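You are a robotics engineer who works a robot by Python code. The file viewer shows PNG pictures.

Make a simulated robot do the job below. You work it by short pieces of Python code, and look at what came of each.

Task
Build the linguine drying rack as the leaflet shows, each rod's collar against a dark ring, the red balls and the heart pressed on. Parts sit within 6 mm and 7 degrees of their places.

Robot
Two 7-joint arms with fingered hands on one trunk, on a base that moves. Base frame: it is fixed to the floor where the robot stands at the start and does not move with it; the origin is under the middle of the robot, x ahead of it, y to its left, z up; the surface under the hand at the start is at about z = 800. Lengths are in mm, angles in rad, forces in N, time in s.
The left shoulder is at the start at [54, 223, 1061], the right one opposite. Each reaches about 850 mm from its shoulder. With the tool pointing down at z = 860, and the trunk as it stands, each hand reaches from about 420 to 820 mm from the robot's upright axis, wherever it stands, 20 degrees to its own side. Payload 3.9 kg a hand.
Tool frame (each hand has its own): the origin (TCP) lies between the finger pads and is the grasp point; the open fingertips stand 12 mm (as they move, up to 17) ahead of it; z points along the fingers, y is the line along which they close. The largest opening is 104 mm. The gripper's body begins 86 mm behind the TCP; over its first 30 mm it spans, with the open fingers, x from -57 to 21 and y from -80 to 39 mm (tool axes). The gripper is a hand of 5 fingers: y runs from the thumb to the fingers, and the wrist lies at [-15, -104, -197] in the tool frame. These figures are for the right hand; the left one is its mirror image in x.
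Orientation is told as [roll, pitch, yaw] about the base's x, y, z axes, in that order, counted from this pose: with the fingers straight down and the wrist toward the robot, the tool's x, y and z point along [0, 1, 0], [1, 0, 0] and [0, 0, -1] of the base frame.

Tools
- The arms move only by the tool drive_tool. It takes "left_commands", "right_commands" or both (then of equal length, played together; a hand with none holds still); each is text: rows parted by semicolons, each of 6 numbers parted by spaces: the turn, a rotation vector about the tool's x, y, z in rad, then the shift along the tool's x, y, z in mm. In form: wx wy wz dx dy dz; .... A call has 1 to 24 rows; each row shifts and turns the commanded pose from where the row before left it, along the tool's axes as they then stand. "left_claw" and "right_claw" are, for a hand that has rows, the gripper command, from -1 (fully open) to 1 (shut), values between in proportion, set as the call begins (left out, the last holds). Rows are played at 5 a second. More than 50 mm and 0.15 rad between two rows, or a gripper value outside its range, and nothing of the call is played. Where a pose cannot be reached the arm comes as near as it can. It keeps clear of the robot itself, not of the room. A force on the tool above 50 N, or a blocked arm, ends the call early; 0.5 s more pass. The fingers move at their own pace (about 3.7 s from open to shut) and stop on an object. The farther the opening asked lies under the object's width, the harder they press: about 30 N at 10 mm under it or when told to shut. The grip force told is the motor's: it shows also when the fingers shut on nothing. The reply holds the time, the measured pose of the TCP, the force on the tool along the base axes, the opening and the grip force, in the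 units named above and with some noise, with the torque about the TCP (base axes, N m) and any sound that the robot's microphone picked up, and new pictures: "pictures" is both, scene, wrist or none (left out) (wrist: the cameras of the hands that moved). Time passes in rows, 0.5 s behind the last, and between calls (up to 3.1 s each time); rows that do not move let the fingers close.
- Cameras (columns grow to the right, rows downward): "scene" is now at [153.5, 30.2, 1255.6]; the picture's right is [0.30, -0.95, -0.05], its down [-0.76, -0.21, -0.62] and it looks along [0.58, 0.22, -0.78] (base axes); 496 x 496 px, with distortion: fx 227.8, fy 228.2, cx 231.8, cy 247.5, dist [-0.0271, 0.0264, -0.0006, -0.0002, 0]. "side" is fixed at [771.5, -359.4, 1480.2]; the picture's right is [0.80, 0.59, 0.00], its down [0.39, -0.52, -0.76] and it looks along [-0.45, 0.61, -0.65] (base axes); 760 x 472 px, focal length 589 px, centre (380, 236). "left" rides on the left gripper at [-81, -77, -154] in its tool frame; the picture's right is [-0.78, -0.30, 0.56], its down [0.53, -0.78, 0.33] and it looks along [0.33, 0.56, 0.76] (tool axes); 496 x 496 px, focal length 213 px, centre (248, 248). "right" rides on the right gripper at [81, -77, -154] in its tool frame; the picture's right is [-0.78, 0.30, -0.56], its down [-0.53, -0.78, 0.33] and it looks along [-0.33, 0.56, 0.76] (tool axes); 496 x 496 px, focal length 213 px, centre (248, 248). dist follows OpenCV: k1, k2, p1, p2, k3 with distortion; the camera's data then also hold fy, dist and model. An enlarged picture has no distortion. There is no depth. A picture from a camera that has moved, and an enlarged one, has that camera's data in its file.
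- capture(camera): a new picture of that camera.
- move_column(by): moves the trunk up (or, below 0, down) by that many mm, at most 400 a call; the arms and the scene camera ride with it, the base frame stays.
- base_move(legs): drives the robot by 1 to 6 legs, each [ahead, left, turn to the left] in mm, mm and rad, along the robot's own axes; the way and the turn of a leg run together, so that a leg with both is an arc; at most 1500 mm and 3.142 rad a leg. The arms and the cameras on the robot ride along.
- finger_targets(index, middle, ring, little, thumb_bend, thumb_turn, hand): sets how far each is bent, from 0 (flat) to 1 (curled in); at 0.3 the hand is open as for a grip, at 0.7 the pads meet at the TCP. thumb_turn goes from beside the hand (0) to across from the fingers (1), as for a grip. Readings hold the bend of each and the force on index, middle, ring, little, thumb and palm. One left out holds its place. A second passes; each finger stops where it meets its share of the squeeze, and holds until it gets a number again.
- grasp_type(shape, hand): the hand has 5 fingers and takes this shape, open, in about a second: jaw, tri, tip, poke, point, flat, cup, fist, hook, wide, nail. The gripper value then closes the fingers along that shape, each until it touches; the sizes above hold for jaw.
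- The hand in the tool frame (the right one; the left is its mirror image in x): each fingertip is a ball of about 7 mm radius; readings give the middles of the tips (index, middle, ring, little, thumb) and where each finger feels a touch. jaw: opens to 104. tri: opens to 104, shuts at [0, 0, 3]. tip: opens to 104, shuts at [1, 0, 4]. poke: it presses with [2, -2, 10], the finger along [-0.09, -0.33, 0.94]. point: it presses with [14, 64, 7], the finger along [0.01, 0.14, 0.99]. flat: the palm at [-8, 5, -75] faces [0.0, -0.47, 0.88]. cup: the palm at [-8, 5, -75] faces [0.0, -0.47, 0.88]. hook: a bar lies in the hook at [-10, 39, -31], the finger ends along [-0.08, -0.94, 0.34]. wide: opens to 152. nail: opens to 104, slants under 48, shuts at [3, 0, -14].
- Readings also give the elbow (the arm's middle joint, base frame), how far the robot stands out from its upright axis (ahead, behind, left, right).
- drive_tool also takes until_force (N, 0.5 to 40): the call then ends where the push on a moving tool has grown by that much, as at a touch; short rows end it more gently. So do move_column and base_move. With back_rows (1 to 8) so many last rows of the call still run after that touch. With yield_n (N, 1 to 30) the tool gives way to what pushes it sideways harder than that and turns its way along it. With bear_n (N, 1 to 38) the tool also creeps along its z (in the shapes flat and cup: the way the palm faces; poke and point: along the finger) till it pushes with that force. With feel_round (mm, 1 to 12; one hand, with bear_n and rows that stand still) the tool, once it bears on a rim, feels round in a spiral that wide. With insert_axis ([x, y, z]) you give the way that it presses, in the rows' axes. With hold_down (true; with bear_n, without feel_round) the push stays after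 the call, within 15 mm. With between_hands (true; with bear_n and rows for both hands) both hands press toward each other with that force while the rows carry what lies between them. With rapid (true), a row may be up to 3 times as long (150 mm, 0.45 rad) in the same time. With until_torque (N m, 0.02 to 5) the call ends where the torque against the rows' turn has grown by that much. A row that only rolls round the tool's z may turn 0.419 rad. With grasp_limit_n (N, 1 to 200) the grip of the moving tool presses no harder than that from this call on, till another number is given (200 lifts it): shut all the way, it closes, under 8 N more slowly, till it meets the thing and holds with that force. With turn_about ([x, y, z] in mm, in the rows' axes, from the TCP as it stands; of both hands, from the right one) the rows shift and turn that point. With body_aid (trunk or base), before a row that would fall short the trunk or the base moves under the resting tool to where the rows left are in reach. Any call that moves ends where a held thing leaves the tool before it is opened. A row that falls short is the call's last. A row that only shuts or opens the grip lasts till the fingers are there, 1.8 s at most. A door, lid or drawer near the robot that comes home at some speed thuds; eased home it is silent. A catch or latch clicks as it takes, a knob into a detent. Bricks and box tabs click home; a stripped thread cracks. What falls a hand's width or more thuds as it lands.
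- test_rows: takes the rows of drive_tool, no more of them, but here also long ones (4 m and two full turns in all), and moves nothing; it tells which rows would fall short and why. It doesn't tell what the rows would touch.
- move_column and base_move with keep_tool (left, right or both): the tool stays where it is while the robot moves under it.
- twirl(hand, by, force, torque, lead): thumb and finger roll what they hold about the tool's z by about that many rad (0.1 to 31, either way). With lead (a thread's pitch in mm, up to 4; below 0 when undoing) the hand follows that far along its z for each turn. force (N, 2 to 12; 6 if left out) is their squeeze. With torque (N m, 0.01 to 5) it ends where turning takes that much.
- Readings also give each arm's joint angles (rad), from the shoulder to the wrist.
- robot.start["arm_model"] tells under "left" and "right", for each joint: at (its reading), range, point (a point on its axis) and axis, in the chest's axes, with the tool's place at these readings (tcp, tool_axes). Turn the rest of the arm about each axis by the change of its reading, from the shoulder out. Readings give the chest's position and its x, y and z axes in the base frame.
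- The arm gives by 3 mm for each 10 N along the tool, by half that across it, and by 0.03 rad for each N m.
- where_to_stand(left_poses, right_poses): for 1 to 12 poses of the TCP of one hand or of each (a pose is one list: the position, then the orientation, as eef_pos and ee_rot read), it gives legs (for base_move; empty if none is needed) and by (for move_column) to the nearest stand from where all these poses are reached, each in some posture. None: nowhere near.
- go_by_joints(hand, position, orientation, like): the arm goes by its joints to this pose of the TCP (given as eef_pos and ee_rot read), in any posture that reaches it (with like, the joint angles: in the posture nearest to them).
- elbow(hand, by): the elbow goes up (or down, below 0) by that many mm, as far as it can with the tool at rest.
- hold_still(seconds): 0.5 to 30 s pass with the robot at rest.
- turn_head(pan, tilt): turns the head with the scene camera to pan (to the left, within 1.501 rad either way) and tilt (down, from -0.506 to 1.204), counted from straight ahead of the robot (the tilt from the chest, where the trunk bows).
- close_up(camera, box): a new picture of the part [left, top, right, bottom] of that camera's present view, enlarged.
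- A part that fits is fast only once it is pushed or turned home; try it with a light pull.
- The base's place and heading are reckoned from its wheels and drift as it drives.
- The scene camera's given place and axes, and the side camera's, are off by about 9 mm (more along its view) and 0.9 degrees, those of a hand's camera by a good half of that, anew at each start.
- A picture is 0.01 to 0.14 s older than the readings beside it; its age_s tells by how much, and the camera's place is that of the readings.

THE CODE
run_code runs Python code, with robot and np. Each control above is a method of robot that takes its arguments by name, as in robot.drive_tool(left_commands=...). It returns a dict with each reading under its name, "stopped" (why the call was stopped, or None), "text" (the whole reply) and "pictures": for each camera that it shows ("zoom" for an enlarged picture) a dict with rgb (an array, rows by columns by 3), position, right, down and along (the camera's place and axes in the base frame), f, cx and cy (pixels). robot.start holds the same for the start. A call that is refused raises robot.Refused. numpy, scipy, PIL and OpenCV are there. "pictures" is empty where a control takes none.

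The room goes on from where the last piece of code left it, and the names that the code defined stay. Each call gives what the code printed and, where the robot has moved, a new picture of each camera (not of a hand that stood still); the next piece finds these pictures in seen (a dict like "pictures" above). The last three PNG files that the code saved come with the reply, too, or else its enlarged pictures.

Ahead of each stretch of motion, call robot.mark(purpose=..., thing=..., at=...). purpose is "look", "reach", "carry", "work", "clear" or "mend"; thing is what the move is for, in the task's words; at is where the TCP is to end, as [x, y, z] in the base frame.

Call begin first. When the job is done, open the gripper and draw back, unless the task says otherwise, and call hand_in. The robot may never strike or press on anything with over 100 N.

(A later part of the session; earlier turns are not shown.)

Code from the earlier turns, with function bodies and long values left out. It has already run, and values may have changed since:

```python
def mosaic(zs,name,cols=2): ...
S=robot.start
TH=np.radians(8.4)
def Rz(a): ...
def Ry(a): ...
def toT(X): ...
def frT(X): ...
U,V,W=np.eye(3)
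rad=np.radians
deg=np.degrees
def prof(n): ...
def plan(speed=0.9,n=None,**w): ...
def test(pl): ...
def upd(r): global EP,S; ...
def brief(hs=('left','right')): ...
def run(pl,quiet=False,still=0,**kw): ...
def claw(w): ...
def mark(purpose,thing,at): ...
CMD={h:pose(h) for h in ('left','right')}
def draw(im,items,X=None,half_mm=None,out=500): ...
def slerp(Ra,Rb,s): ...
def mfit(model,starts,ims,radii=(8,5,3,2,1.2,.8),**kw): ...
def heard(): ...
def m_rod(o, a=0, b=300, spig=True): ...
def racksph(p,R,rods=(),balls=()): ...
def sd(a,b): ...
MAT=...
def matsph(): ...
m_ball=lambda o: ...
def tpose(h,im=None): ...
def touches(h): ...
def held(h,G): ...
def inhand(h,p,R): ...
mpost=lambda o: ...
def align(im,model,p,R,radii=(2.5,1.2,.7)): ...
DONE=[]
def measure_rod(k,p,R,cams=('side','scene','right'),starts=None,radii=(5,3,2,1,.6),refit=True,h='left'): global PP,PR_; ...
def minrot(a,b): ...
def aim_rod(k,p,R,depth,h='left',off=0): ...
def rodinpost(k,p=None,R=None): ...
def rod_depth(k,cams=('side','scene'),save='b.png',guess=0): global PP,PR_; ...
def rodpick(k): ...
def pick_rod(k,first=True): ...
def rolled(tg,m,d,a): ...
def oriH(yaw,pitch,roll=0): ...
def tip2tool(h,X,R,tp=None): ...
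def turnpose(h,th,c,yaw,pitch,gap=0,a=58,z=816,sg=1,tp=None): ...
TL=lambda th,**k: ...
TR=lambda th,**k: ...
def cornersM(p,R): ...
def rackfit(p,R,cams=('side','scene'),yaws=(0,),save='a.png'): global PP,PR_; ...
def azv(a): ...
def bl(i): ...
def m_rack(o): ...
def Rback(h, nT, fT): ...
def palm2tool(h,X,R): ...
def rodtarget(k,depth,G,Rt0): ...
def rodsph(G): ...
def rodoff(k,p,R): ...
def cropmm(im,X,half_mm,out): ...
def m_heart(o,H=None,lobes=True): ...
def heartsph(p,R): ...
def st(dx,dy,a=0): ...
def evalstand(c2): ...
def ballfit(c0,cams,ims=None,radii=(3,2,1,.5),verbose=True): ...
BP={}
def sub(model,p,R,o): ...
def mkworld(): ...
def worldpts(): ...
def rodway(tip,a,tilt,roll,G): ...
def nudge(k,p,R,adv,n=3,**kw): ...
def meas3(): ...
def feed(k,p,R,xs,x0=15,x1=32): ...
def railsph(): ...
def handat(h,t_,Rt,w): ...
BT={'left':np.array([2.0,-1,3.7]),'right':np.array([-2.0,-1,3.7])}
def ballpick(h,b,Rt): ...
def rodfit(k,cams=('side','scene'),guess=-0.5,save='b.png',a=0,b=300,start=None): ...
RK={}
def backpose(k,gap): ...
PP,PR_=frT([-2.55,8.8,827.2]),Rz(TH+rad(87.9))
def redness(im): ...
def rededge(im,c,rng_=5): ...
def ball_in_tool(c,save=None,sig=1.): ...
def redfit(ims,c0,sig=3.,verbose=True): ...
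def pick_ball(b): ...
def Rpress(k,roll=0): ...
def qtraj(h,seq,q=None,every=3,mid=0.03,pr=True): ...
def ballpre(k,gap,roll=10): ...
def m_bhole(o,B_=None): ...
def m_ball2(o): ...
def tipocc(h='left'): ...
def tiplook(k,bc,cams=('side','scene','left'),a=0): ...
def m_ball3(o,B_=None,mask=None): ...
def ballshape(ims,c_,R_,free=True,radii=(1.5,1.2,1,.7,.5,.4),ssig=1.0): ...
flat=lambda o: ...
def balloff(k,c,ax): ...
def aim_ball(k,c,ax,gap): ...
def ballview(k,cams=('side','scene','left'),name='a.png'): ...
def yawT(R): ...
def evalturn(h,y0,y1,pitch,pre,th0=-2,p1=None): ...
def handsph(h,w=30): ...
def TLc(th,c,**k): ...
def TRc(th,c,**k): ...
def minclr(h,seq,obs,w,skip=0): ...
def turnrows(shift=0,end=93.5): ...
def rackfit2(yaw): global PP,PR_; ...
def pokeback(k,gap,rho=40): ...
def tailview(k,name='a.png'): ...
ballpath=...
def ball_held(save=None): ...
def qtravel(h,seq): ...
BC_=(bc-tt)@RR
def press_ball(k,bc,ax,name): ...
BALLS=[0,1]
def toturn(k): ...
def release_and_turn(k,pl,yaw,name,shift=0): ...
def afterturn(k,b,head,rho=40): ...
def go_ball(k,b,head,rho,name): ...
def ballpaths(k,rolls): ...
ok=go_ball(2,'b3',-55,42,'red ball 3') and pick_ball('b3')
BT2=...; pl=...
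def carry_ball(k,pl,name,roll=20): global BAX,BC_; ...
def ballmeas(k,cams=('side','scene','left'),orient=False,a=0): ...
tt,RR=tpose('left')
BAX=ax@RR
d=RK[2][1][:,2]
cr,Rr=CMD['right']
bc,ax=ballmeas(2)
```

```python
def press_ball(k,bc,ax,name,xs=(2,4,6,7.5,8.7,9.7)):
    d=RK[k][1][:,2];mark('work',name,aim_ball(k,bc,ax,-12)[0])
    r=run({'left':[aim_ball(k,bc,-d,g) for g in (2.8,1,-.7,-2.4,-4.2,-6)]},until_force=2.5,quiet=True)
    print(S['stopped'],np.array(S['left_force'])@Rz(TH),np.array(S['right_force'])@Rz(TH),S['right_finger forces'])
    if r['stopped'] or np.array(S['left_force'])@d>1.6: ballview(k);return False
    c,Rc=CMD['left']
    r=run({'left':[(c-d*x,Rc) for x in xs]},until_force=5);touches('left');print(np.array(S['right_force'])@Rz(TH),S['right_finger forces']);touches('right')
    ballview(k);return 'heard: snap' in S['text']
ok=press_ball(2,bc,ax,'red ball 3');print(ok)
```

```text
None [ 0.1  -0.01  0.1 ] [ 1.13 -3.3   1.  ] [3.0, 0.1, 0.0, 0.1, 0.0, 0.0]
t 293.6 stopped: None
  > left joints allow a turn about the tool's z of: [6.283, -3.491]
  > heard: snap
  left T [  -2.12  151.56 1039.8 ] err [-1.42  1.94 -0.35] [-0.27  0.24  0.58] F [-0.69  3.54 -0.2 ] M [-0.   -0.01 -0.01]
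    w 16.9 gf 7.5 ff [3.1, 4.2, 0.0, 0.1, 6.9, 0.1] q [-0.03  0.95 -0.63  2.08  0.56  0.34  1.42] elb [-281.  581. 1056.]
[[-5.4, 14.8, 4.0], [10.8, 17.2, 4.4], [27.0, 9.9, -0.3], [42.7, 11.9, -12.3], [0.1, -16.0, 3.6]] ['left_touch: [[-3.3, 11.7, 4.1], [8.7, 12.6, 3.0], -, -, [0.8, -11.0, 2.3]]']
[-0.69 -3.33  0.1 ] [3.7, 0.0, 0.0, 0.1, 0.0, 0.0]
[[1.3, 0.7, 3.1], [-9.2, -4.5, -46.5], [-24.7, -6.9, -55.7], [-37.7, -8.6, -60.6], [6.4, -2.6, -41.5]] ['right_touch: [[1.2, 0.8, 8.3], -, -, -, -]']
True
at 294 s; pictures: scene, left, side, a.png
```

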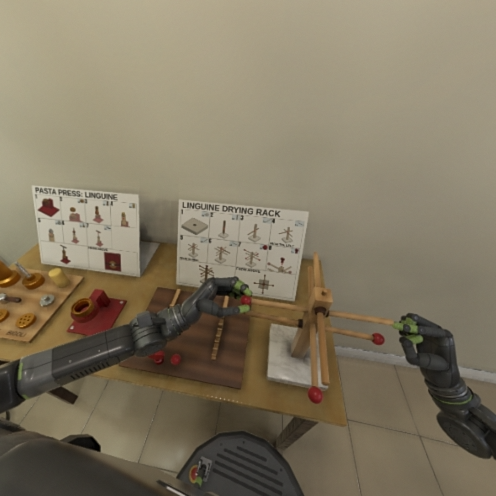

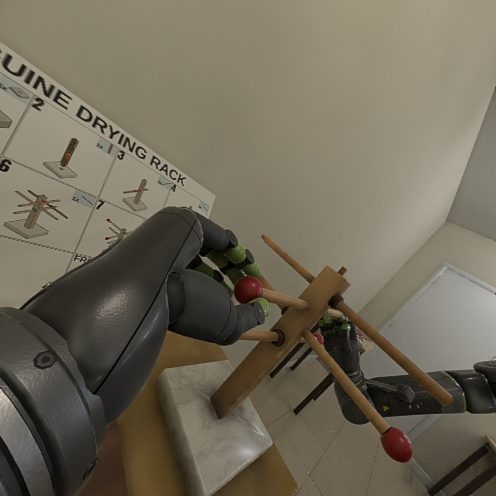

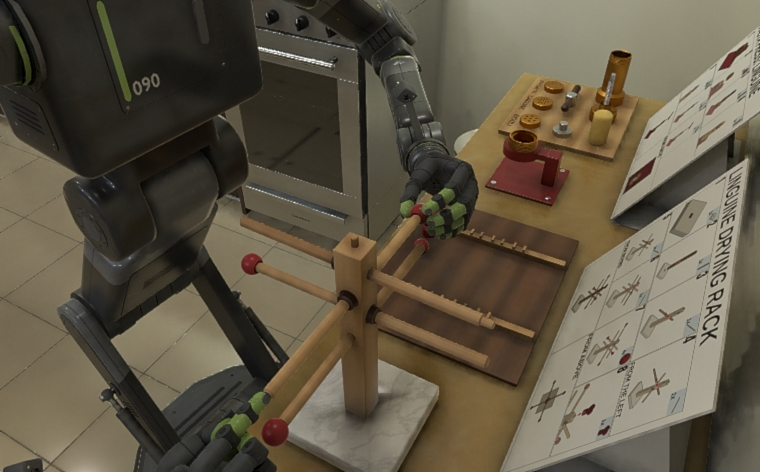

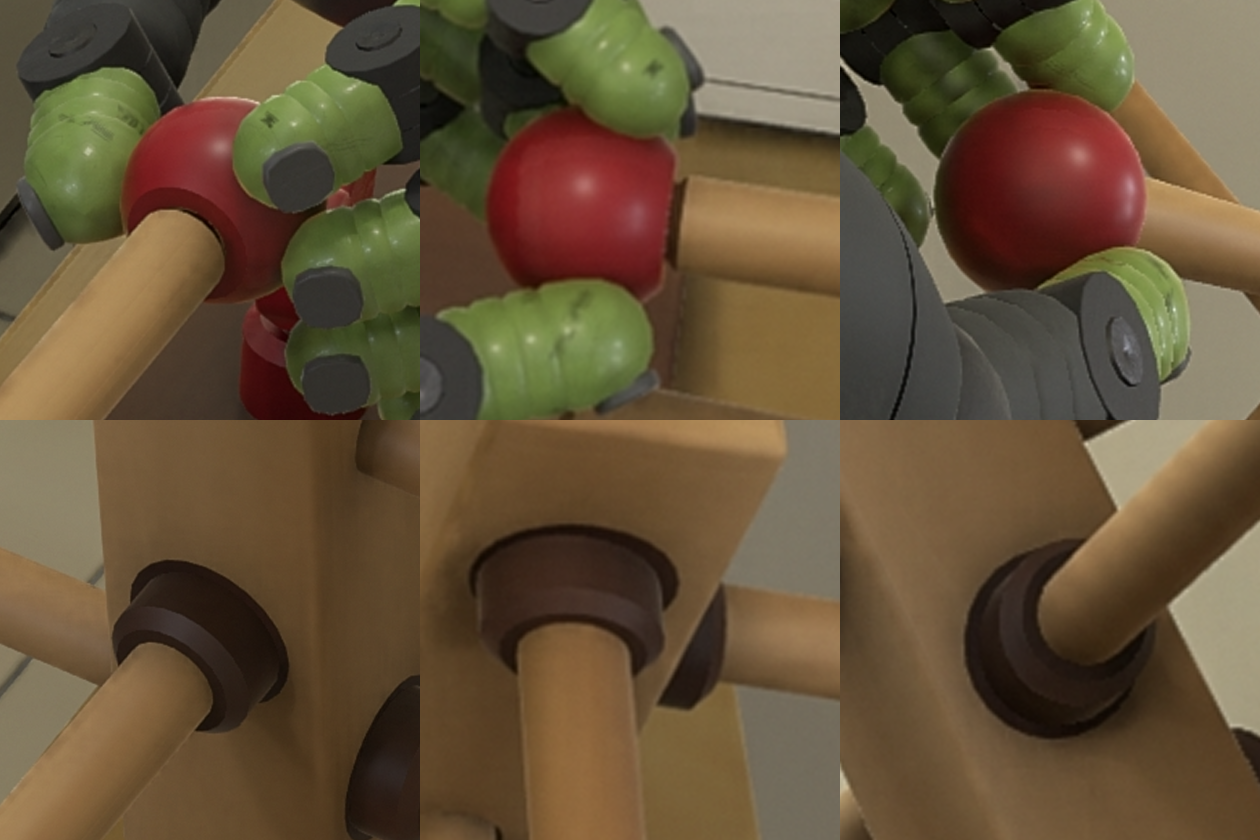

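```python
c,Rc=CMD['left'];cr,Rr=CMD['right'];d=RK[2][1][:,2]
r=run({'left':[(c+d*x,Rc) for x in (1.8,3.2,4.0)],'right':[(cr-d*x,Rr) for x in (1,2.5,4)]})
ballview(2);BALLS=[0,1,2]
def toturn(k):
    d=RK[k][1][:,2];cl,Rl=CMD['left'];cr,Rr=CMD['right'];th0=(yawT(PR_)+45)%90-45
    hl=TLc(th0,PP,gap=16,a=78,z=846);hr=TRc(th0,PP,gap=16,a=72,z=848);z=toT(cl)[2]
    wl=[(cl+d*28,Rl),(frT([35,205,(z+875)/2+10]),slerp(Rl,hl[1],.45)),(frT([85,170,870]),slerp(Rl,hl[1],.92)),hl]
    wr=[(cr-d*22,Rr),(frT([-45,-200,960]),slerp(Rr,hr[1],.35)),(frT([-85,-130,872]),slerp(Rr,hr[1],.9)),hr]
    pl=plan(left=wl,right=wr);obs=np.vstack([racksph(PP,PR_,DONE,BALLS),matsph()])
    okc=(minclr('right',pl['right'],obs,0,1)>10)&(minclr('left',pl['left'],obs,32,1)>8)
    r=test({'left':pl['left'][::2]+[TLc(t,PP,a=53,z=813) for t in (0,15,30,45,60,75,92)],'right':pl['right'][::2]+[TRc(t,PP,a=53,z=813) for t in (0,15,30,45,60,75,92)]})
    print(qtraj('left',pl['left'],pr=False),qtraj('right',pl['right'],pr=False))
    return pl,okc and r['text'].startswith('every')
pl,ok=toturn(2);print(ok)
```

```text
t 294.9 stopped: None
  > left joints allow a turn about the tool's z of: [6.283, -3.491]
  > right joints allow a turn about the tool's z of: [1.92, -1.222]
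  left T [  -2.55  152.74 1040.8 ] err [-1.98 -0.88  0.65] [-0.26  0.24  0.35] F [-0.3  -1.37 -0.7 ] M [-0.03  0.01  0.03]
    w 16.9 gf 7.4 ff [3.2, 4.0, 0.0, 0.0, 6.4, 0.0] q [-0.03  0.95 -0.62  2.08  0.56  0.34  1.43] elb [-278.  582. 1057.]
  right T [  -8.23 -158.17 1033.7 ] err [-0.79 -0.32 -1.33] [-0.01 -0.4   0.18] F [-0.24  0.44 -0.1 ] M [-0.01 -0.02  0.  ]
    w 0.1 gf 0.2 ff [0.0, 0.0, 0.0, 0.0, 0.1, 0.0] q [ 0.95  1.   -1.93  1.51 -2.08 -1.5  -1.91] elb [-281. -400. 1140.]
right rack [10, 30, 31, 30, 33, 39, 46, 49, 48, 44, 42, 41, 39, 44, 57, 62] marble 16
left rack [5, 21, 26, 32, 39, 46, 46, 51, 59, 66, 52, 40, 42, 60, 52, 40] marble 24
every row is in reach
left fingertips at the last pose, as now bent (base frame): [[430.0, 28.0, 820.0], [444.0, 38.0, 821.0], [452.0, 54.0, 821.0], [462.0, 67.0, 833.0], [417.0, 54.0, 806.0]]
right fingertips at the last pose, as now bent (base frame): [[560.0, -101.0, 813.0], [556.0, -132.0, 854.0], [568.0, -145.0, 859.0], [577.0, -155.0, 864.0], [545.0, -122.0, 849.0]]
(array([ 0.89,  0.68, -1.44,  1.43, -0.74,  0.42,  1.64]), np.float64(0.107329523619242), np.float64(0.45406879663338007), np.float64(0.009397937943868676)) (array([ 0.86,  1.18, -1.8 ,  1.99, -2.67, -0.25, -2.82]), np.float64(0.18252496797172807), np.float64(0.05700133174631139), np.float64(0.00017749292638338787))
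True
at 295 s; pictures: scene, side, a.png
```

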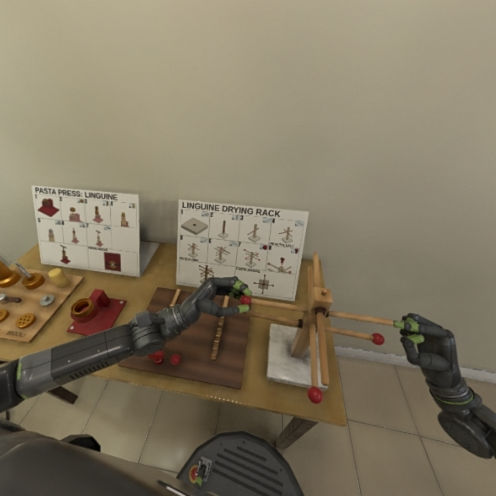

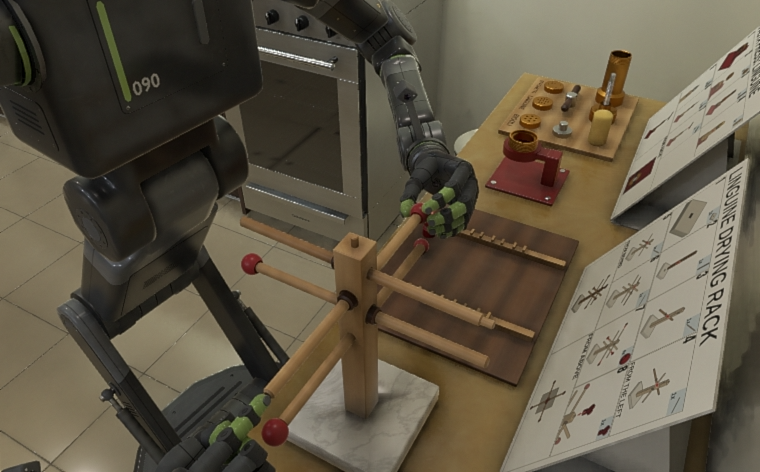

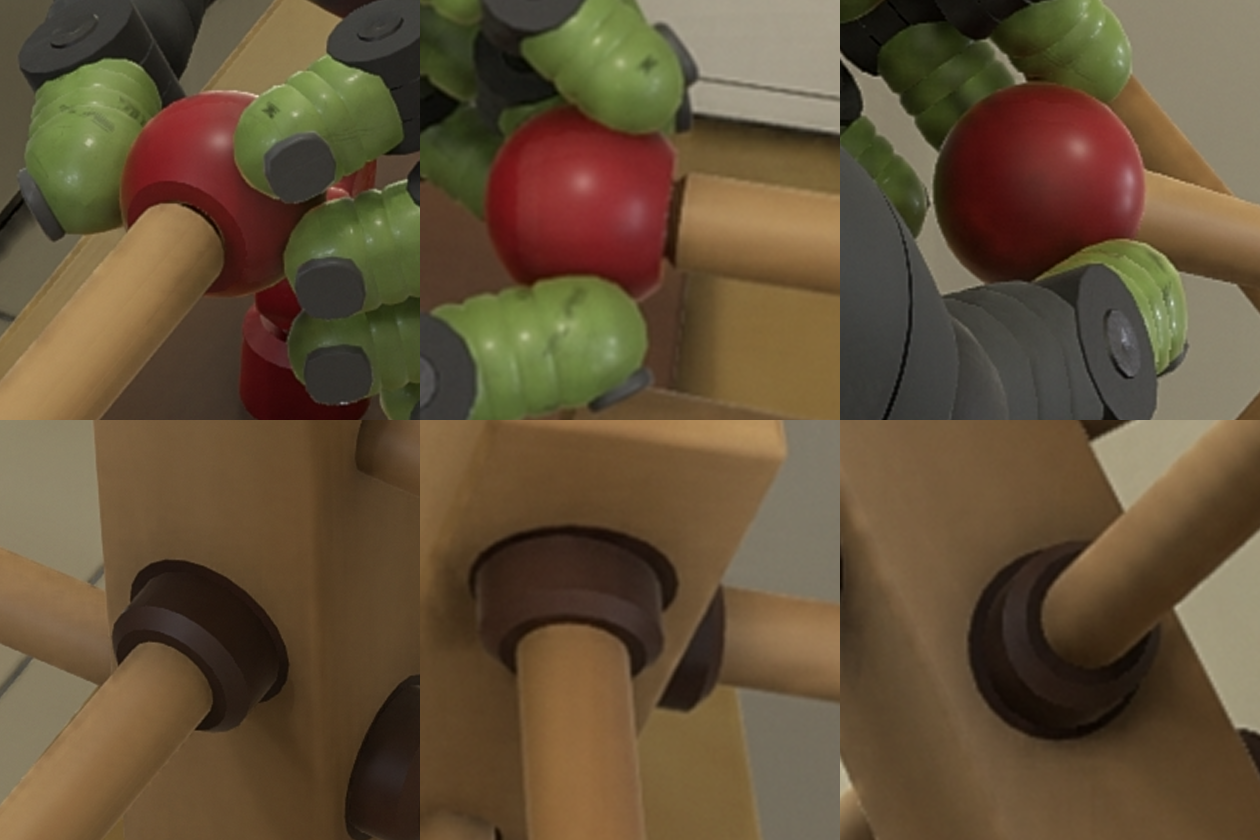

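```python
def turnrows(shift=0,end=93.5):
    end=91.8;th0=(yawT(PR_)+45)%90-45;c0=PP.copy()
    pl=plan(left=[TLc(th0,c0,gap=9,a=58,z=830),TLc(th0,c0,gap=5,a=53,z=813)],right=[TRc(th0,c0,gap=11,a=62,z=832),TRc(th0,c0,gap=5,a=53,z=813)],n=5)
    for f in prof(19)[0]:
        t=th0-1+(end-th0+1)*f;c=c0+Rz(TH)@(V*shift*np.clip((t-45)/45,0,1)+U*2.3*np.clip(t/45,0,1))
        pl['left'].append(TLc(t,c,a=53,z=813));pl['right'].append(TRc(t,c,a=53,z=813))
    return pl
if release_and_turn(2,pl,0,'red ball 3',-1.4): RK[3]=rodfit(3)
```

```text
30.3 []
t 300.5 stopped: None
  > left joints allow a turn about the tool's z of: [4.538, -3.665]
  > right joints allow a turn about the tool's z of: [0.175, -0.698]
  left T [ 97.4   82.08 848.6 ] err [-0.39  0.88 -0.26] [ 0.1  -0.03  0.58] F [-0.95 -0.26 -0.2 ] M [-0.01 -0.01 -0.03]
    w 30.4 gf 0.0 ff [0.1, 0.1, 0.1, 0.0, 0.0, 0.1] q [ 0.89  0.68 -1.45  1.44 -0.75  0.4   1.66] elb [ -93.  485. 1091.]
  right T [-100.06  -72.23  848.5 ] err [ 1.74 -1.65 -2.29] [0.19 0.06 0.04] F [-0.37 -0.45 -1.  ] M [-0.02  0.   -0.01]
    w 0.1 gf 0.1 ff [0.0, 0.0, 0.1, 0.1, 0.0, 0.1] q [ 0.92  1.17 -1.88  1.98 -2.58 -0.28 -2.91] elb [-327. -423. 1164.]
[[-2.5, 4.1, 4.1], [8.9, -2.5, -42.2], [25.3, -6.8, -49.8], [38.0, -9.1, -55.2], [-10.6, -0.5, -37.0]] []
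  scores [np.float64(0.52), np.float64(0.52), np.float64(0.52)]
  fit [('side', 133, 0.12), ('scene', 104, 0.15)] d [-0.01 -0.01  0.  ] [ 0.    0.   -0.02]
rack [ -3.86   2.68 827.2 ] -90.99750579055764
every row is in reach
left fingertips at the last pose, as now bent (base frame): [[430.0, 37.0, 815.0], [421.0, 66.0, 852.0], [429.0, 81.0, 856.0], [436.0, 93.0, 862.0], [409.0, 51.0, 850.0]]
right fingertips at the last pose, as now bent (base frame): [[561.0, -104.0, 812.0], [558.0, -134.0, 854.0], [570.0, -147.0, 859.0], [579.0, -157.0, 863.0], [547.0, -123.0, 849.0]]
t 307.5 stopped: None
  > left joints allow a turn about the tool's z of: [4.887, -2.618]
  > right joints allow a turn about the tool's z of: [0.349, -1.047]
  left T [-55.86  86.11 816.1 ] err [-0.05  1.61  0.24] [0.15 0.27 0.64] F [0.91 6.13 1.1 ] M [-0.04 -0.01 -0.05]
    w 0.0 gf 0.0 ff [5.5, 0.0, 0.0, 0.1, 0.1, 0.0] q [ 0.7   0.81 -1.74  2.   -0.72 -0.51  1.58] elb [-145.  525. 1072.]
  right T [ 54.27 -84.   815.  ] err [-0.72 -1.89 -0.79] [-0.25 -0.19  0.41] F [-0.78 -3.93  0.8 ] M [ 0.02 -0.01  0.02]
    w 0.1 gf 0.0 ff [3.7, 0.0, 0.1, 0.0, 0.1, 0.0] q [ 1.11  0.83 -1.97  1.47 -2.55 -0.41 -2.64] elb [-219. -371. 1145.]
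[[-2.7, -1.1, 2.3], [8.5, -3.8, -47.0], [25.3, -8.0, -54.8], [37.1, -9.3, -61.9], [-6.0, -3.6, -40.8]] ['left_touch: [[-6.0, 7.1, 2.7], -, -, -, -]']
[[2.6, 2.3, 4.7], [-9.2, -4.5, -46.5], [-24.7, -6.9, -55.7], [-37.7, -8.6, -60.6], [6.4, -2.6, -41.5]] ['right_touch: [[4.7, 10.3, 3.0], -, -, -, -]']
  scores [np.float64(0.66), np.float64(0.66), np.float64(0.65)]
  fit [('side', 137, 0.1), ('scene', 133, 0.12)] d [0. 0. 0.] [ 0. -0. -0.]
rack [ -1.22   1.74 827.2 ] -0.032192703732300564
  scores [np.float64(0.66), np.float64(0.66), np.float64(0.66)]
  fit [('side', 156, 0.09), ('scene', 155, 0.09)] d [ 0.01 -0.02 -0.  ] [0. 0. 0.]
rod tip depth 164.5 side -4.47 up -0.95 | at mouth side 0.43 up -0.42 | angle side -1.71 up -0.18
at 307 s; pictures: scene, right, left, side, a.png, b.png
```

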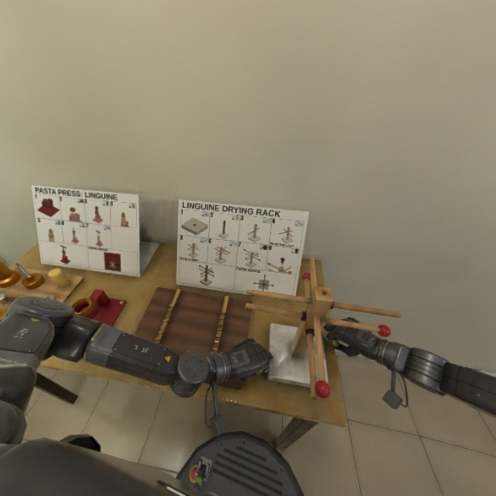

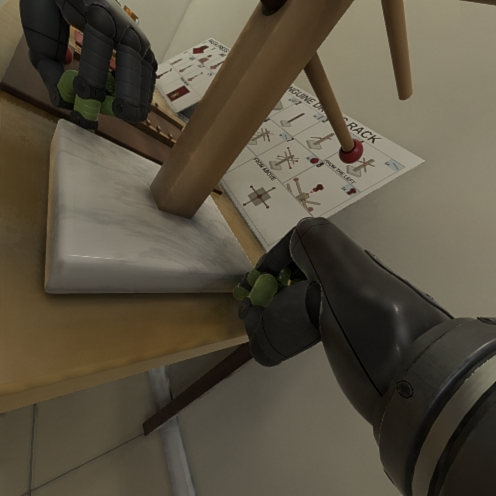

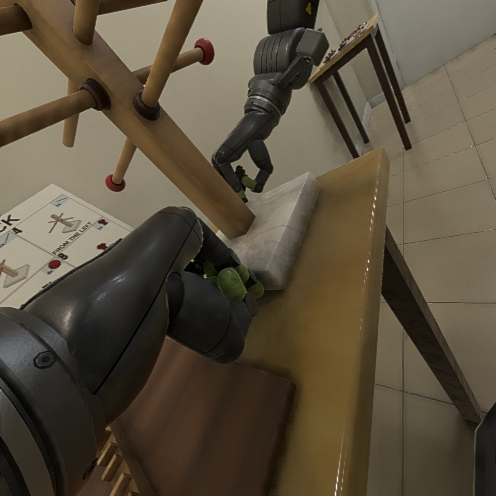

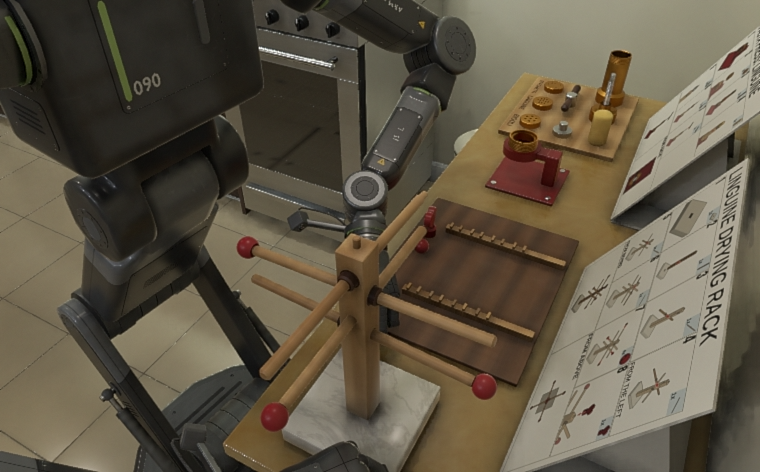

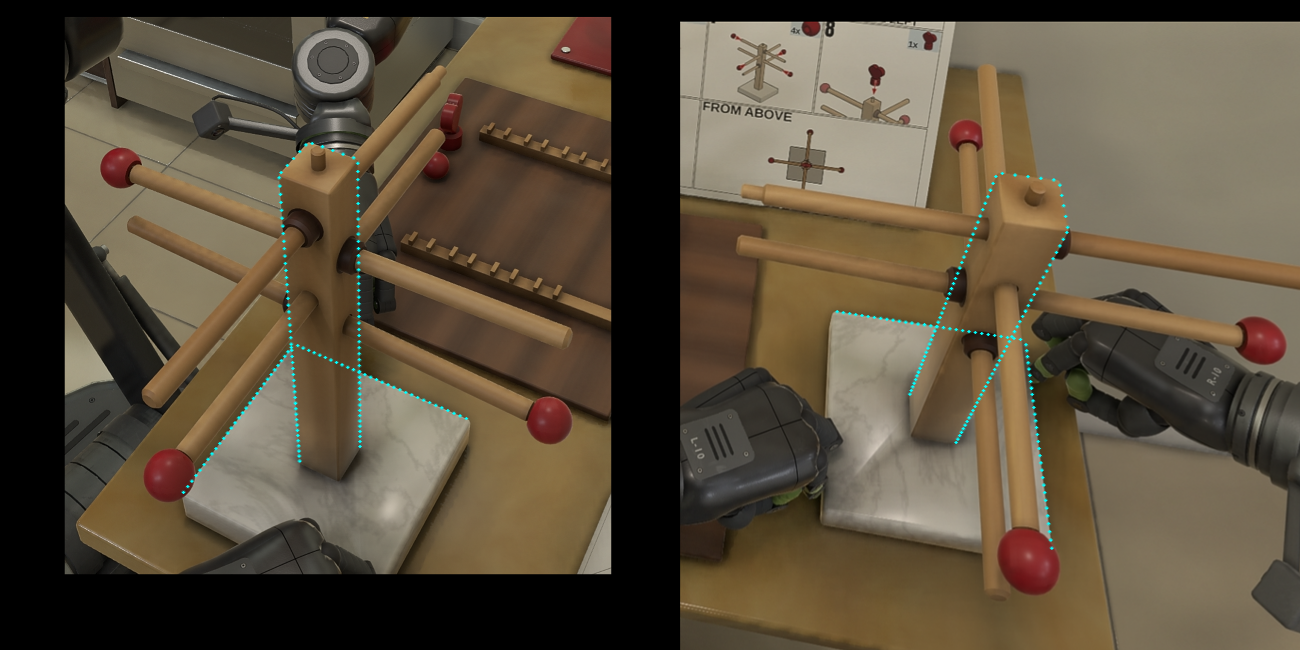

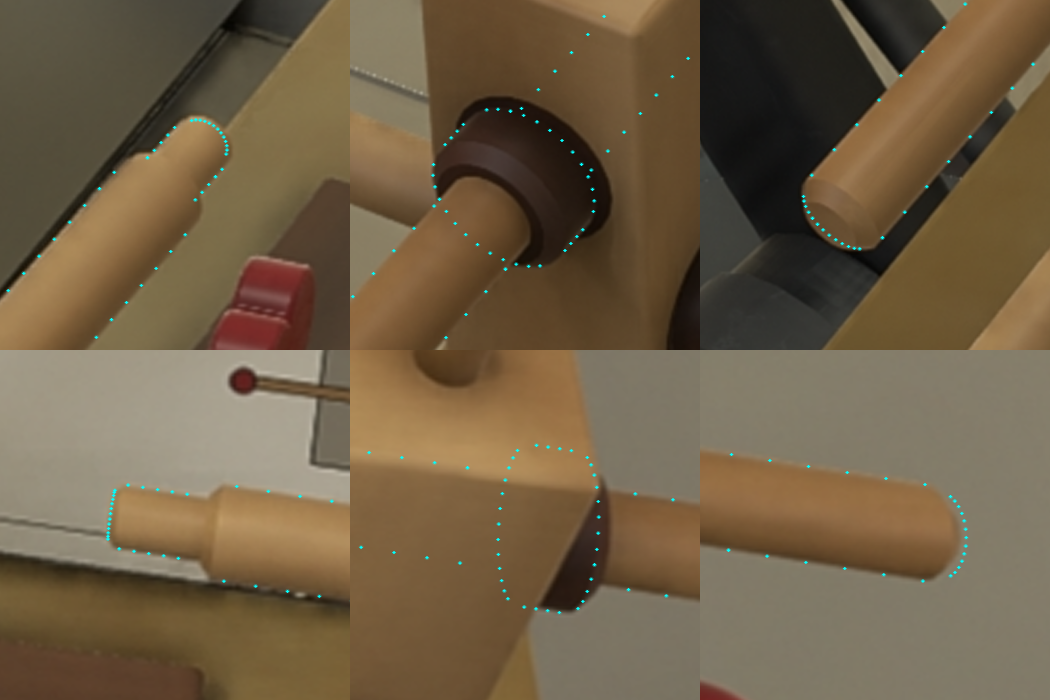

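```python
obs=np.vstack([racksph(PP,PR_,DONE,BALLS),matsph()]);oth=racksph(PP,PR_,[0,1,2],BALLS)
wl,wr,hov=afterturn(3,'b2',-25,42);pr_=plan(right=wr);print(len(pr_['right']),qtraj('right',pr_['right'],pr=False),sd(handat('right',*pokeback(3,-1,42),0),oth));minclr('right',pr_['right'],obs,0)
minclr('left',plan(left=wl)['left'],obs,0);print(sd(handat('left',*wl[-1],104),obs));qtraj('left',plan(left=wl+[hov,(hov[0]-[0,0,26],hov[1])])['left'],every=2)
sv=dict(CMD);CMD['left']=wl[-1];CMD['right']=wr[1];p2=plan(left=[(hov[0]+[0,0,18],hov[1]),hov],right=wr[2:]);CMD.update(sv)
print([round(sd(handat('left',*w_,max(33,104-28*.2*i)),MAT['h'])) for i,w_ in enumerate(p2['left'])])
for hd in (-15,-25,-35):
    t_,Rt=ballpick('left','b2',oriH(hd,0));print(hd,[round(min(sd(handat('left',t_+[0,0,z],Rt,w_),MAT['h']) for z in (0,10,20,30))) for w_ in (35,20,5)],[round(sd(handat('left',t_,Rt,w_),MAT['rail'])) for w_ in (35,5)])
```

```text
15 (array([ 0.85,  1.1 , -1.69,  1.6 , -2.16, -1.36, -1.84]), np.float64(0.18815358251013126), np.float64(0.28235794007933945), np.float64(0.00015538982204588386)) 20.686157329062326
right rack [54, 69, 70, 65, 62, 61, 59, 50, 42, 40, 38, 40, 32, 16, 4] marble 5
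left rack [64, 69, 59, 46, 45, 48, 49] marble 0
55.87712402286566
    0 [ 0.7   0.87 -1.71  2.05 -0.71 -0.47  1.56] e0 elb [-153.  538. 1082.] wr [-136.  263.  955.]
    2 [ 0.76  1.09 -1.73  2.27 -0.47 -0.57  1.43] e0 elb [-175.  584. 1131.] wr [-153.  308. 1010.]
    4 [ 0.78  1.27 -1.7   2.4  -0.22 -0.68  1.35] e0 elb [-205.  615. 1172.] wr [-163.  342. 1048.]
    6 [ 0.76  1.39 -1.66  2.43 -0.03 -0.76  1.31] e0 elb [-231.  631. 1199.] wr [-164.  369. 1061.]
    8 [ 0.66  1.38 -1.63  2.33 -0.03 -0.78  1.36] e0 elb [-233.  630. 1191.] wr [-161.  382. 1032.]
    9 [ 0.62  1.35 -1.61  2.3  -0.06 -0.77  1.38] e0 elb [-232.  628. 1183.] wr [-161.  382. 1019.]
[70, 65, 59, 53, 48, 42, 36, 30, 23, 19, 18, 17]
-15 [14, 14, 8] [22, 19]
-25 [16, 14, 13] [28, 22]
-35 [11, 10, 11] [35, 27]
at 307 s; pictures: none, as the robot has not moved
```

```python
BT['left']=np.array([1.8,0.1,4.4])
ok=go_ball(3,'b2',-25,42,'red ball 4') and pick_ball('b2')
if ok:
    MAT.pop('b2',None);obs=np.vstack([racksph(PP,PR_,DONE,BALLS),matsph()]);BT2=ball_held('a.png')
    pl=ballpaths(3,(20,30));minclr('left',pl['left'],obs,15,1);test(pl)
```

```text
every row is in reach
left fingertips at the last pose, as now bent (base frame): [[373.0, 275.0, 846.0], [374.0, 287.0, 896.0], [374.0, 303.0, 904.0], [377.0, 315.0, 911.0], [369.0, 272.0, 890.0]]
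right fingertips at the last pose, as now bent (base frame): [[515.0, -198.0, 1068.0], [514.0, -244.0, 1042.0], [522.0, -248.0, 1026.0], [528.0, -251.0, 1014.0], [506.0, -241.0, 1056.0]]
t 314.2 stopped: None
  > left joints allow a turn about the tool's z of: [0.524, -1.745]
  > right joints allow a turn about the tool's z of: [1.745, -1.396]
  left T [-75.29 323.5  849.4 ] err [-2.32 -0.74  0.9 ] [0.08 0.03 0.16] F [-0.2   0.03 -0.2 ] M [ 0.02 -0.01  0.04]
    w 33.6 gf 0.1 ff [0.0, 0.0, 0.0, 0.0, 0.0, 0.0] q [ 0.9   1.39 -1.85  2.39 -0.01 -0.82  1.4 ] elb [-221.  632. 1202.]
  right T [  -3.18 -169.83 1064.7 ] err [ 2.32 -0.72 -1.15] [-0.04 -0.09 -0.03] F [ 0.72  0.1  -0.7 ] M [-0.01  0.01 -0.02]
    w 0.1 gf 0.1 ff [0.2, 0.0, 0.1, 0.0, 0.0, 0.0] q [ 1.05  1.07 -1.97  1.58 -2.06 -1.46 -1.88] elb [-288. -412. 1163.]
[[-5.8, 24.0, 4.4], [11.0, 24.2, 3.7], [27.1, 24.6, -0.7], [43.0, 25.9, -12.4], [-0.3, -23.8, 2.4]] []
  red [('left', 53, -0.03)] d [ 0.12 -1.34 -0.26]
  in tool [ 4.26  0.74 32.45] by pose [ 5.43  0.06 32.19]
  red [('left', 34, -0.27)] d [-0.91  0.2  -0.51]
  in tool [1.41 1.31 4.19] by pose [1.61 2.21 3.68]
[0.5, -0.5, 0.3] [0.1, 0.1, 0.1, 0.0, 0.0, 0.1]
  red [('left', 32, -0.29)] d [-0.74 -0.6  -0.64]
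  in tool [ 1.53 -0.06  4.05] by pose [2.38 0.36 3.41]
t 318.1 stopped: None
  > left joints allow a turn about the tool's z of: [0.524, -1.745]
  left T [-72.33 324.37 821.8 ] err [-1.62 -0.99  0.95] [0.08 0.03 0.16] F [-0.17 -0.48 -0.2 ] M [-0.01  0.02  0.05]
    w 15.8 gf 7.5 ff [2.3, 4.8, 0.0, 0.0, 5.3, 0.0] q [ 0.9   1.33 -1.92  2.3  -0.11 -0.79  1.48] elb [-210.  626. 1195.]
[[-6.4, 11.4, 3.4], [10.9, 17.3, 4.9], [26.8, 8.0, -0.1], [42.9, 10.8, -11.5], [-0.2, -16.0, 1.9]] ['left_touch: [[-1.5, 6.9, 3.3], [9.5, 12.7, 4.3], -, -, [2.6, -11.2, 1.6]]']
  red [('left', 10, -1.55)] d [0.4  2.36 1.15]
  in tool [ 4.66 -0.45  2.32] by pose [2.35 0.17 3.47]
  red [('left', 11, -1.51)] d [0.69 2.47 1.41]
  in tool [ 4.74 -0.43  2.4 ] by pose [ 2.2  -0.03  3.8 ]
2.63 m0.14 e0 30 240 -50 20 20 20 [ 0.75  1.21 -1.55  2.05  1.08  0.81  0.98]
2.65 m0.14 e0 20 240 -50 20 20 20 [ 0.76  1.25 -1.54  2.12  1.2   0.7   1.03]
2.65 m0.14 e0 30 215 -50 20 20 20 [ 0.56  1.2  -1.32  2.05  1.01  0.75  1.04]
2.68 m0.14 e0 20 215 -50 20 20 20 [ 0.57  1.24 -1.33  2.12  1.14  0.65  1.07]
left rack [12, 23, 38, 52, 54, 54, 57, 67, 76, 71, 69, 65, 63, 65, 62, 58, 54, 43, 20, 10] marble 158
every row is in reach
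left fingertips at the last pose, as now bent (base frame): [[479.0, 139.0, 1082.0], [493.0, 139.0, 1070.0], [492.0, 144.0, 1052.0], [501.0, 158.0, 1039.0], [458.0, 138.0, 1063.0]]
at 318 s; pictures: scene, right, left, side, b.png, a.png
```

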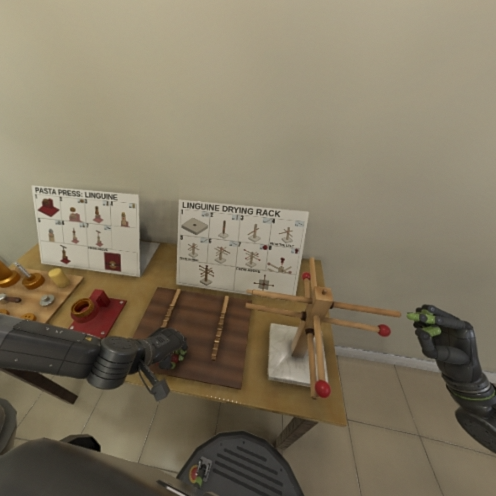

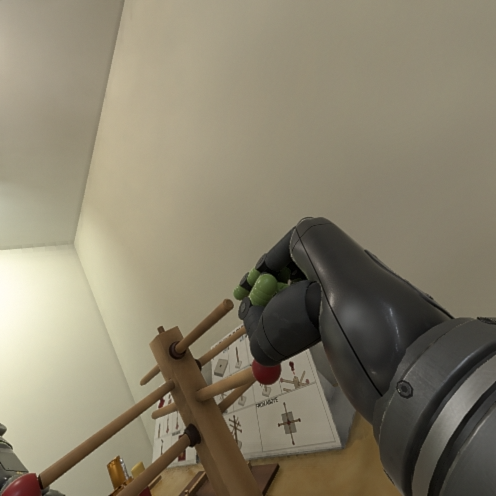

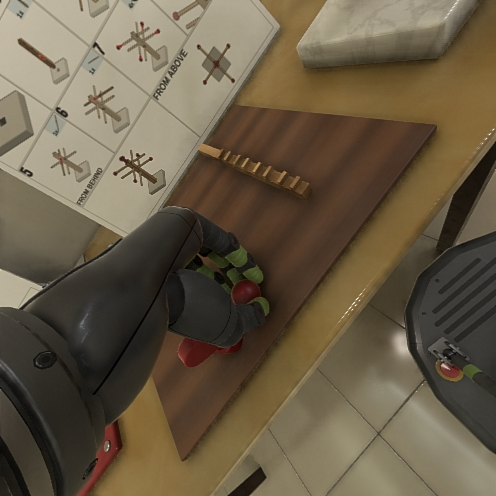

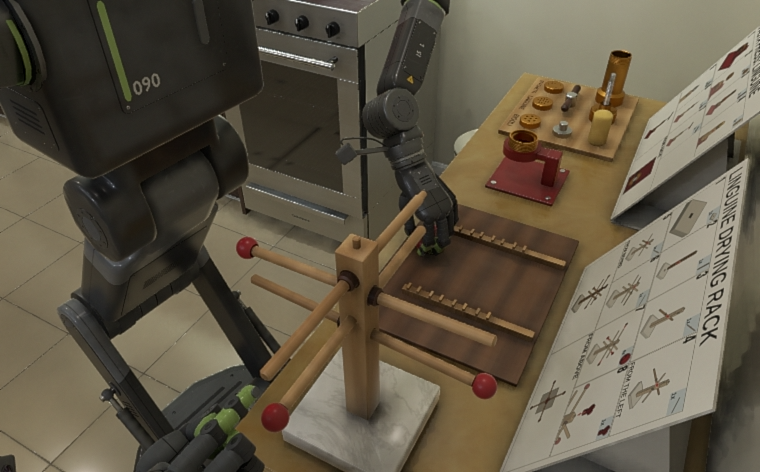

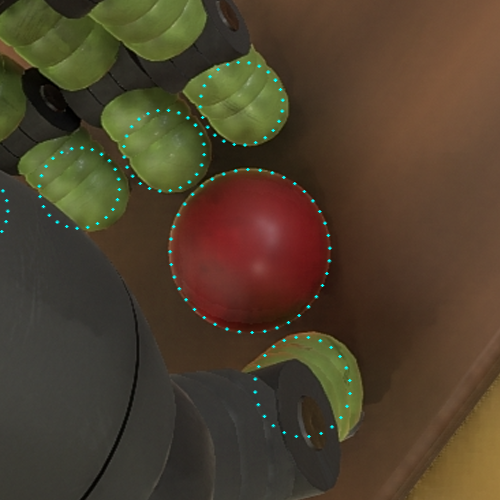

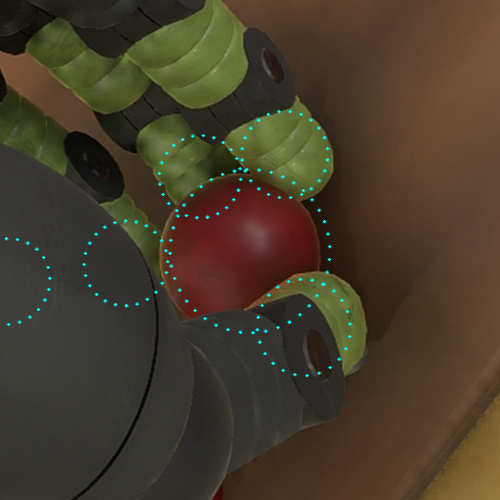

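```python
mark('mend','red ball 4',CMD['left'][0])
run({'left':[CMD['left']]*2},left_claw=claw(31),grasp_limit_n=30);touches('left')
tt,RR=tpose('left');g=tt+RR@[7,0.3,3.5];g[2]=BP['b2'][2]
a=ball_in_tool(g,'b.png',sig=3)
c_,ims=ballfit(g,('side','scene'));print(toT(c_),toT(BP['b2']),(c_-tt)@RR)
mosaic([draw(im,[(m_ball,c_,np.eye(3))],c_,30,450) for im in ims],'a.png',2)
```

```text
t 319.5 stopped: None
  > left joints allow a turn about the tool's z of: [0.524, -1.745]
  left T [-72.34 324.28 821.8 ] err [-1.63 -1.09  0.95] [0.08 0.03 0.16] F [ 1.08 -0.87 -1.2 ] M [ 0.04 -0.02  0.03]
    w 32.0 gf 0.1 ff [0.0, 0.0, 0.0, 0.0, 0.1, 0.1] q [ 0.9   1.33 -1.92  2.3  -0.11 -0.79  1.48] elb [-210.  626. 1195.]
[[-6.9, 22.4, 4.5], [11.4, 23.2, 4.4], [26.9, 23.4, 0.0], [41.7, 25.8, -12.5], [-0.2, -24.5, 3.4]] []
  red [('left', 37, -0.23)] d [-0.49  0.35 -1.56]
  in tool [ 7.11 -0.28  5.04] by pose [7.   0.3  3.48]
  fit [('side', 13, 0.2), ('scene', 17, 0.08)] d [ 1.34  1.48 -2.86] [ 0.  0. -0.]
[-68.5  331.27 815.25] [-72.11 325.83 818.1 ] [8.79 1.17 6.34]
at 320 s; pictures: scene, left, side, b.png, a.png
```

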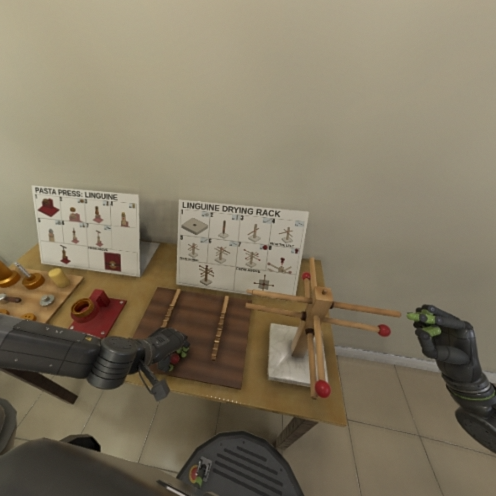

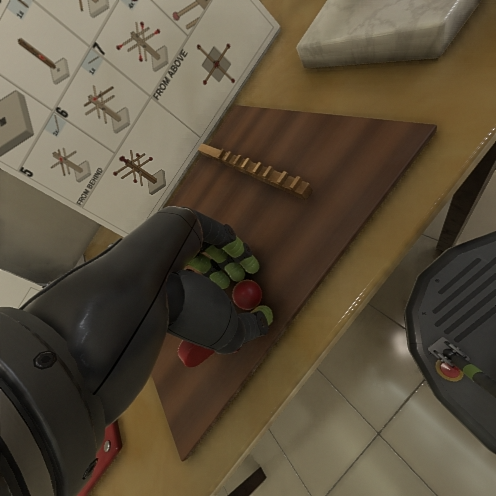

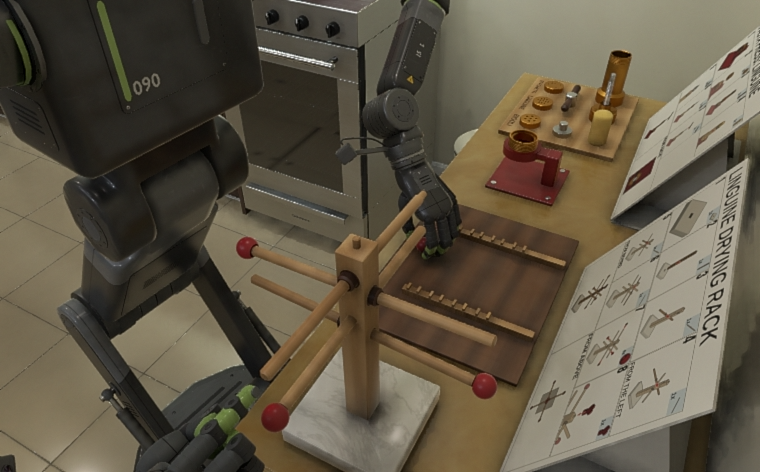

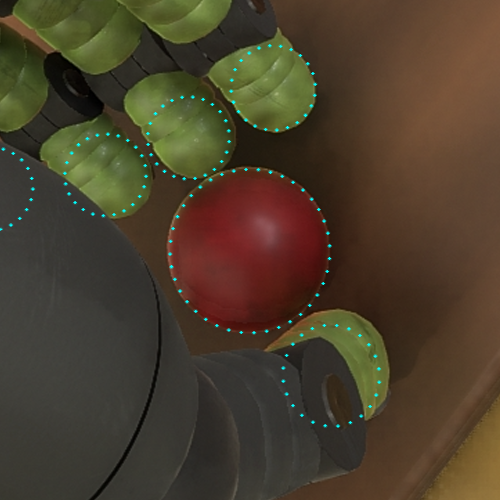

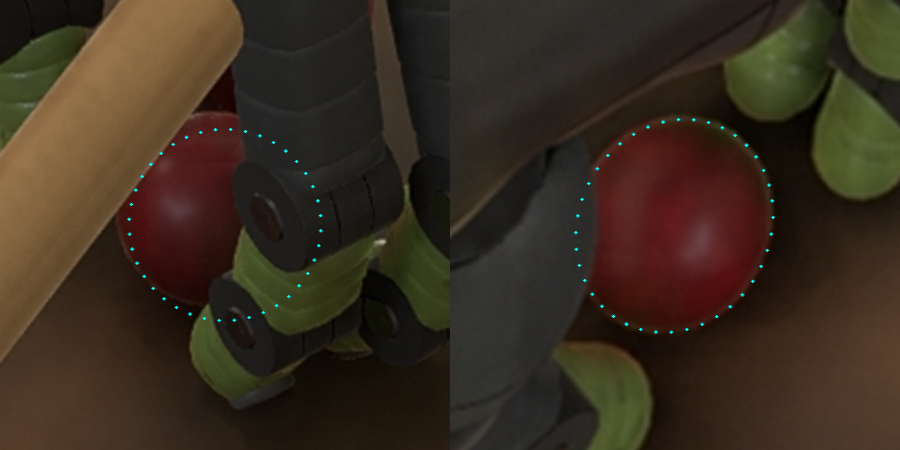

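```python
g=tt+RR@[6.7,-.7,4.05];BP['b2']=g.copy()
a=ball_in_tool(g);BT['left']=np.array([1.2,-.3,4.2]);c,Rc=CMD['left'];e=a-BT['left']
run({'left':[(c+Rc@e*f,Rc) for f in (.6,1)]},quiet=True)
a=ball_in_tool(g,'b.png');e=a-BT['left'];print(e)
if np.abs(e).max()<1.7:
    c,Rc=CMD['left'];run({'left':[(c+Rc@e*.6,Rc)]*5},left_claw=1.0,grasp_limit_n=7.5);touches('left');BT2=ball_held('a.png')
```

```text
red [('left', 28, -0.38)] d [-0.54  0.11 -0.63]
  in tool [ 6.57 -1.23  4.69] by pose [ 6.7  -0.7   4.05]
  red [('left', 26, -0.42)] d [ 0.05 -1.3  -0.47]
  in tool [2.29 0.01 4.54] by pose [ 3.45 -0.59  4.08]
[1.09 0.31 0.34]
t 322.2 stopped: None
  > left joints allow a turn about the tool's z of: [0.524, -1.92]
  left T [-71.14 329.66 820.8 ] err [-2.3  -1.48  0.64] [0.08 0.03 0.16] F [-1.08 -0.45 -0.5 ] M [-0.02  0.    0.01]
    w 15.8 gf 5.5 ff [1.8, 3.8, 0.0, 0.0, 4.0, 0.1] q [ 0.9   1.34 -1.92  2.29 -0.11 -0.77  1.48] elb [-214.  628. 1194.]
[[-5.6, 12.5, 3.6], [10.9, 15.0, 3.2], [26.8, 7.9, -0.2], [43.0, 11.0, -12.1], [-0.1, -17.9, 3.4]] ['left_touch: [[-2.1, 7.8, 2.6], [8.7, 11.0, 4.4], -, -, [1.6, -12.1, 1.7]]']
  red [('left', 12, -0.43)] d [0.31 2.16 0.91]
  in tool [ 4.29 -1.9   2.9 ] by pose [ 2.2  -1.28  3.8 ]
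at 322 s; pictures: scene, left, side, b.png, a.png
```

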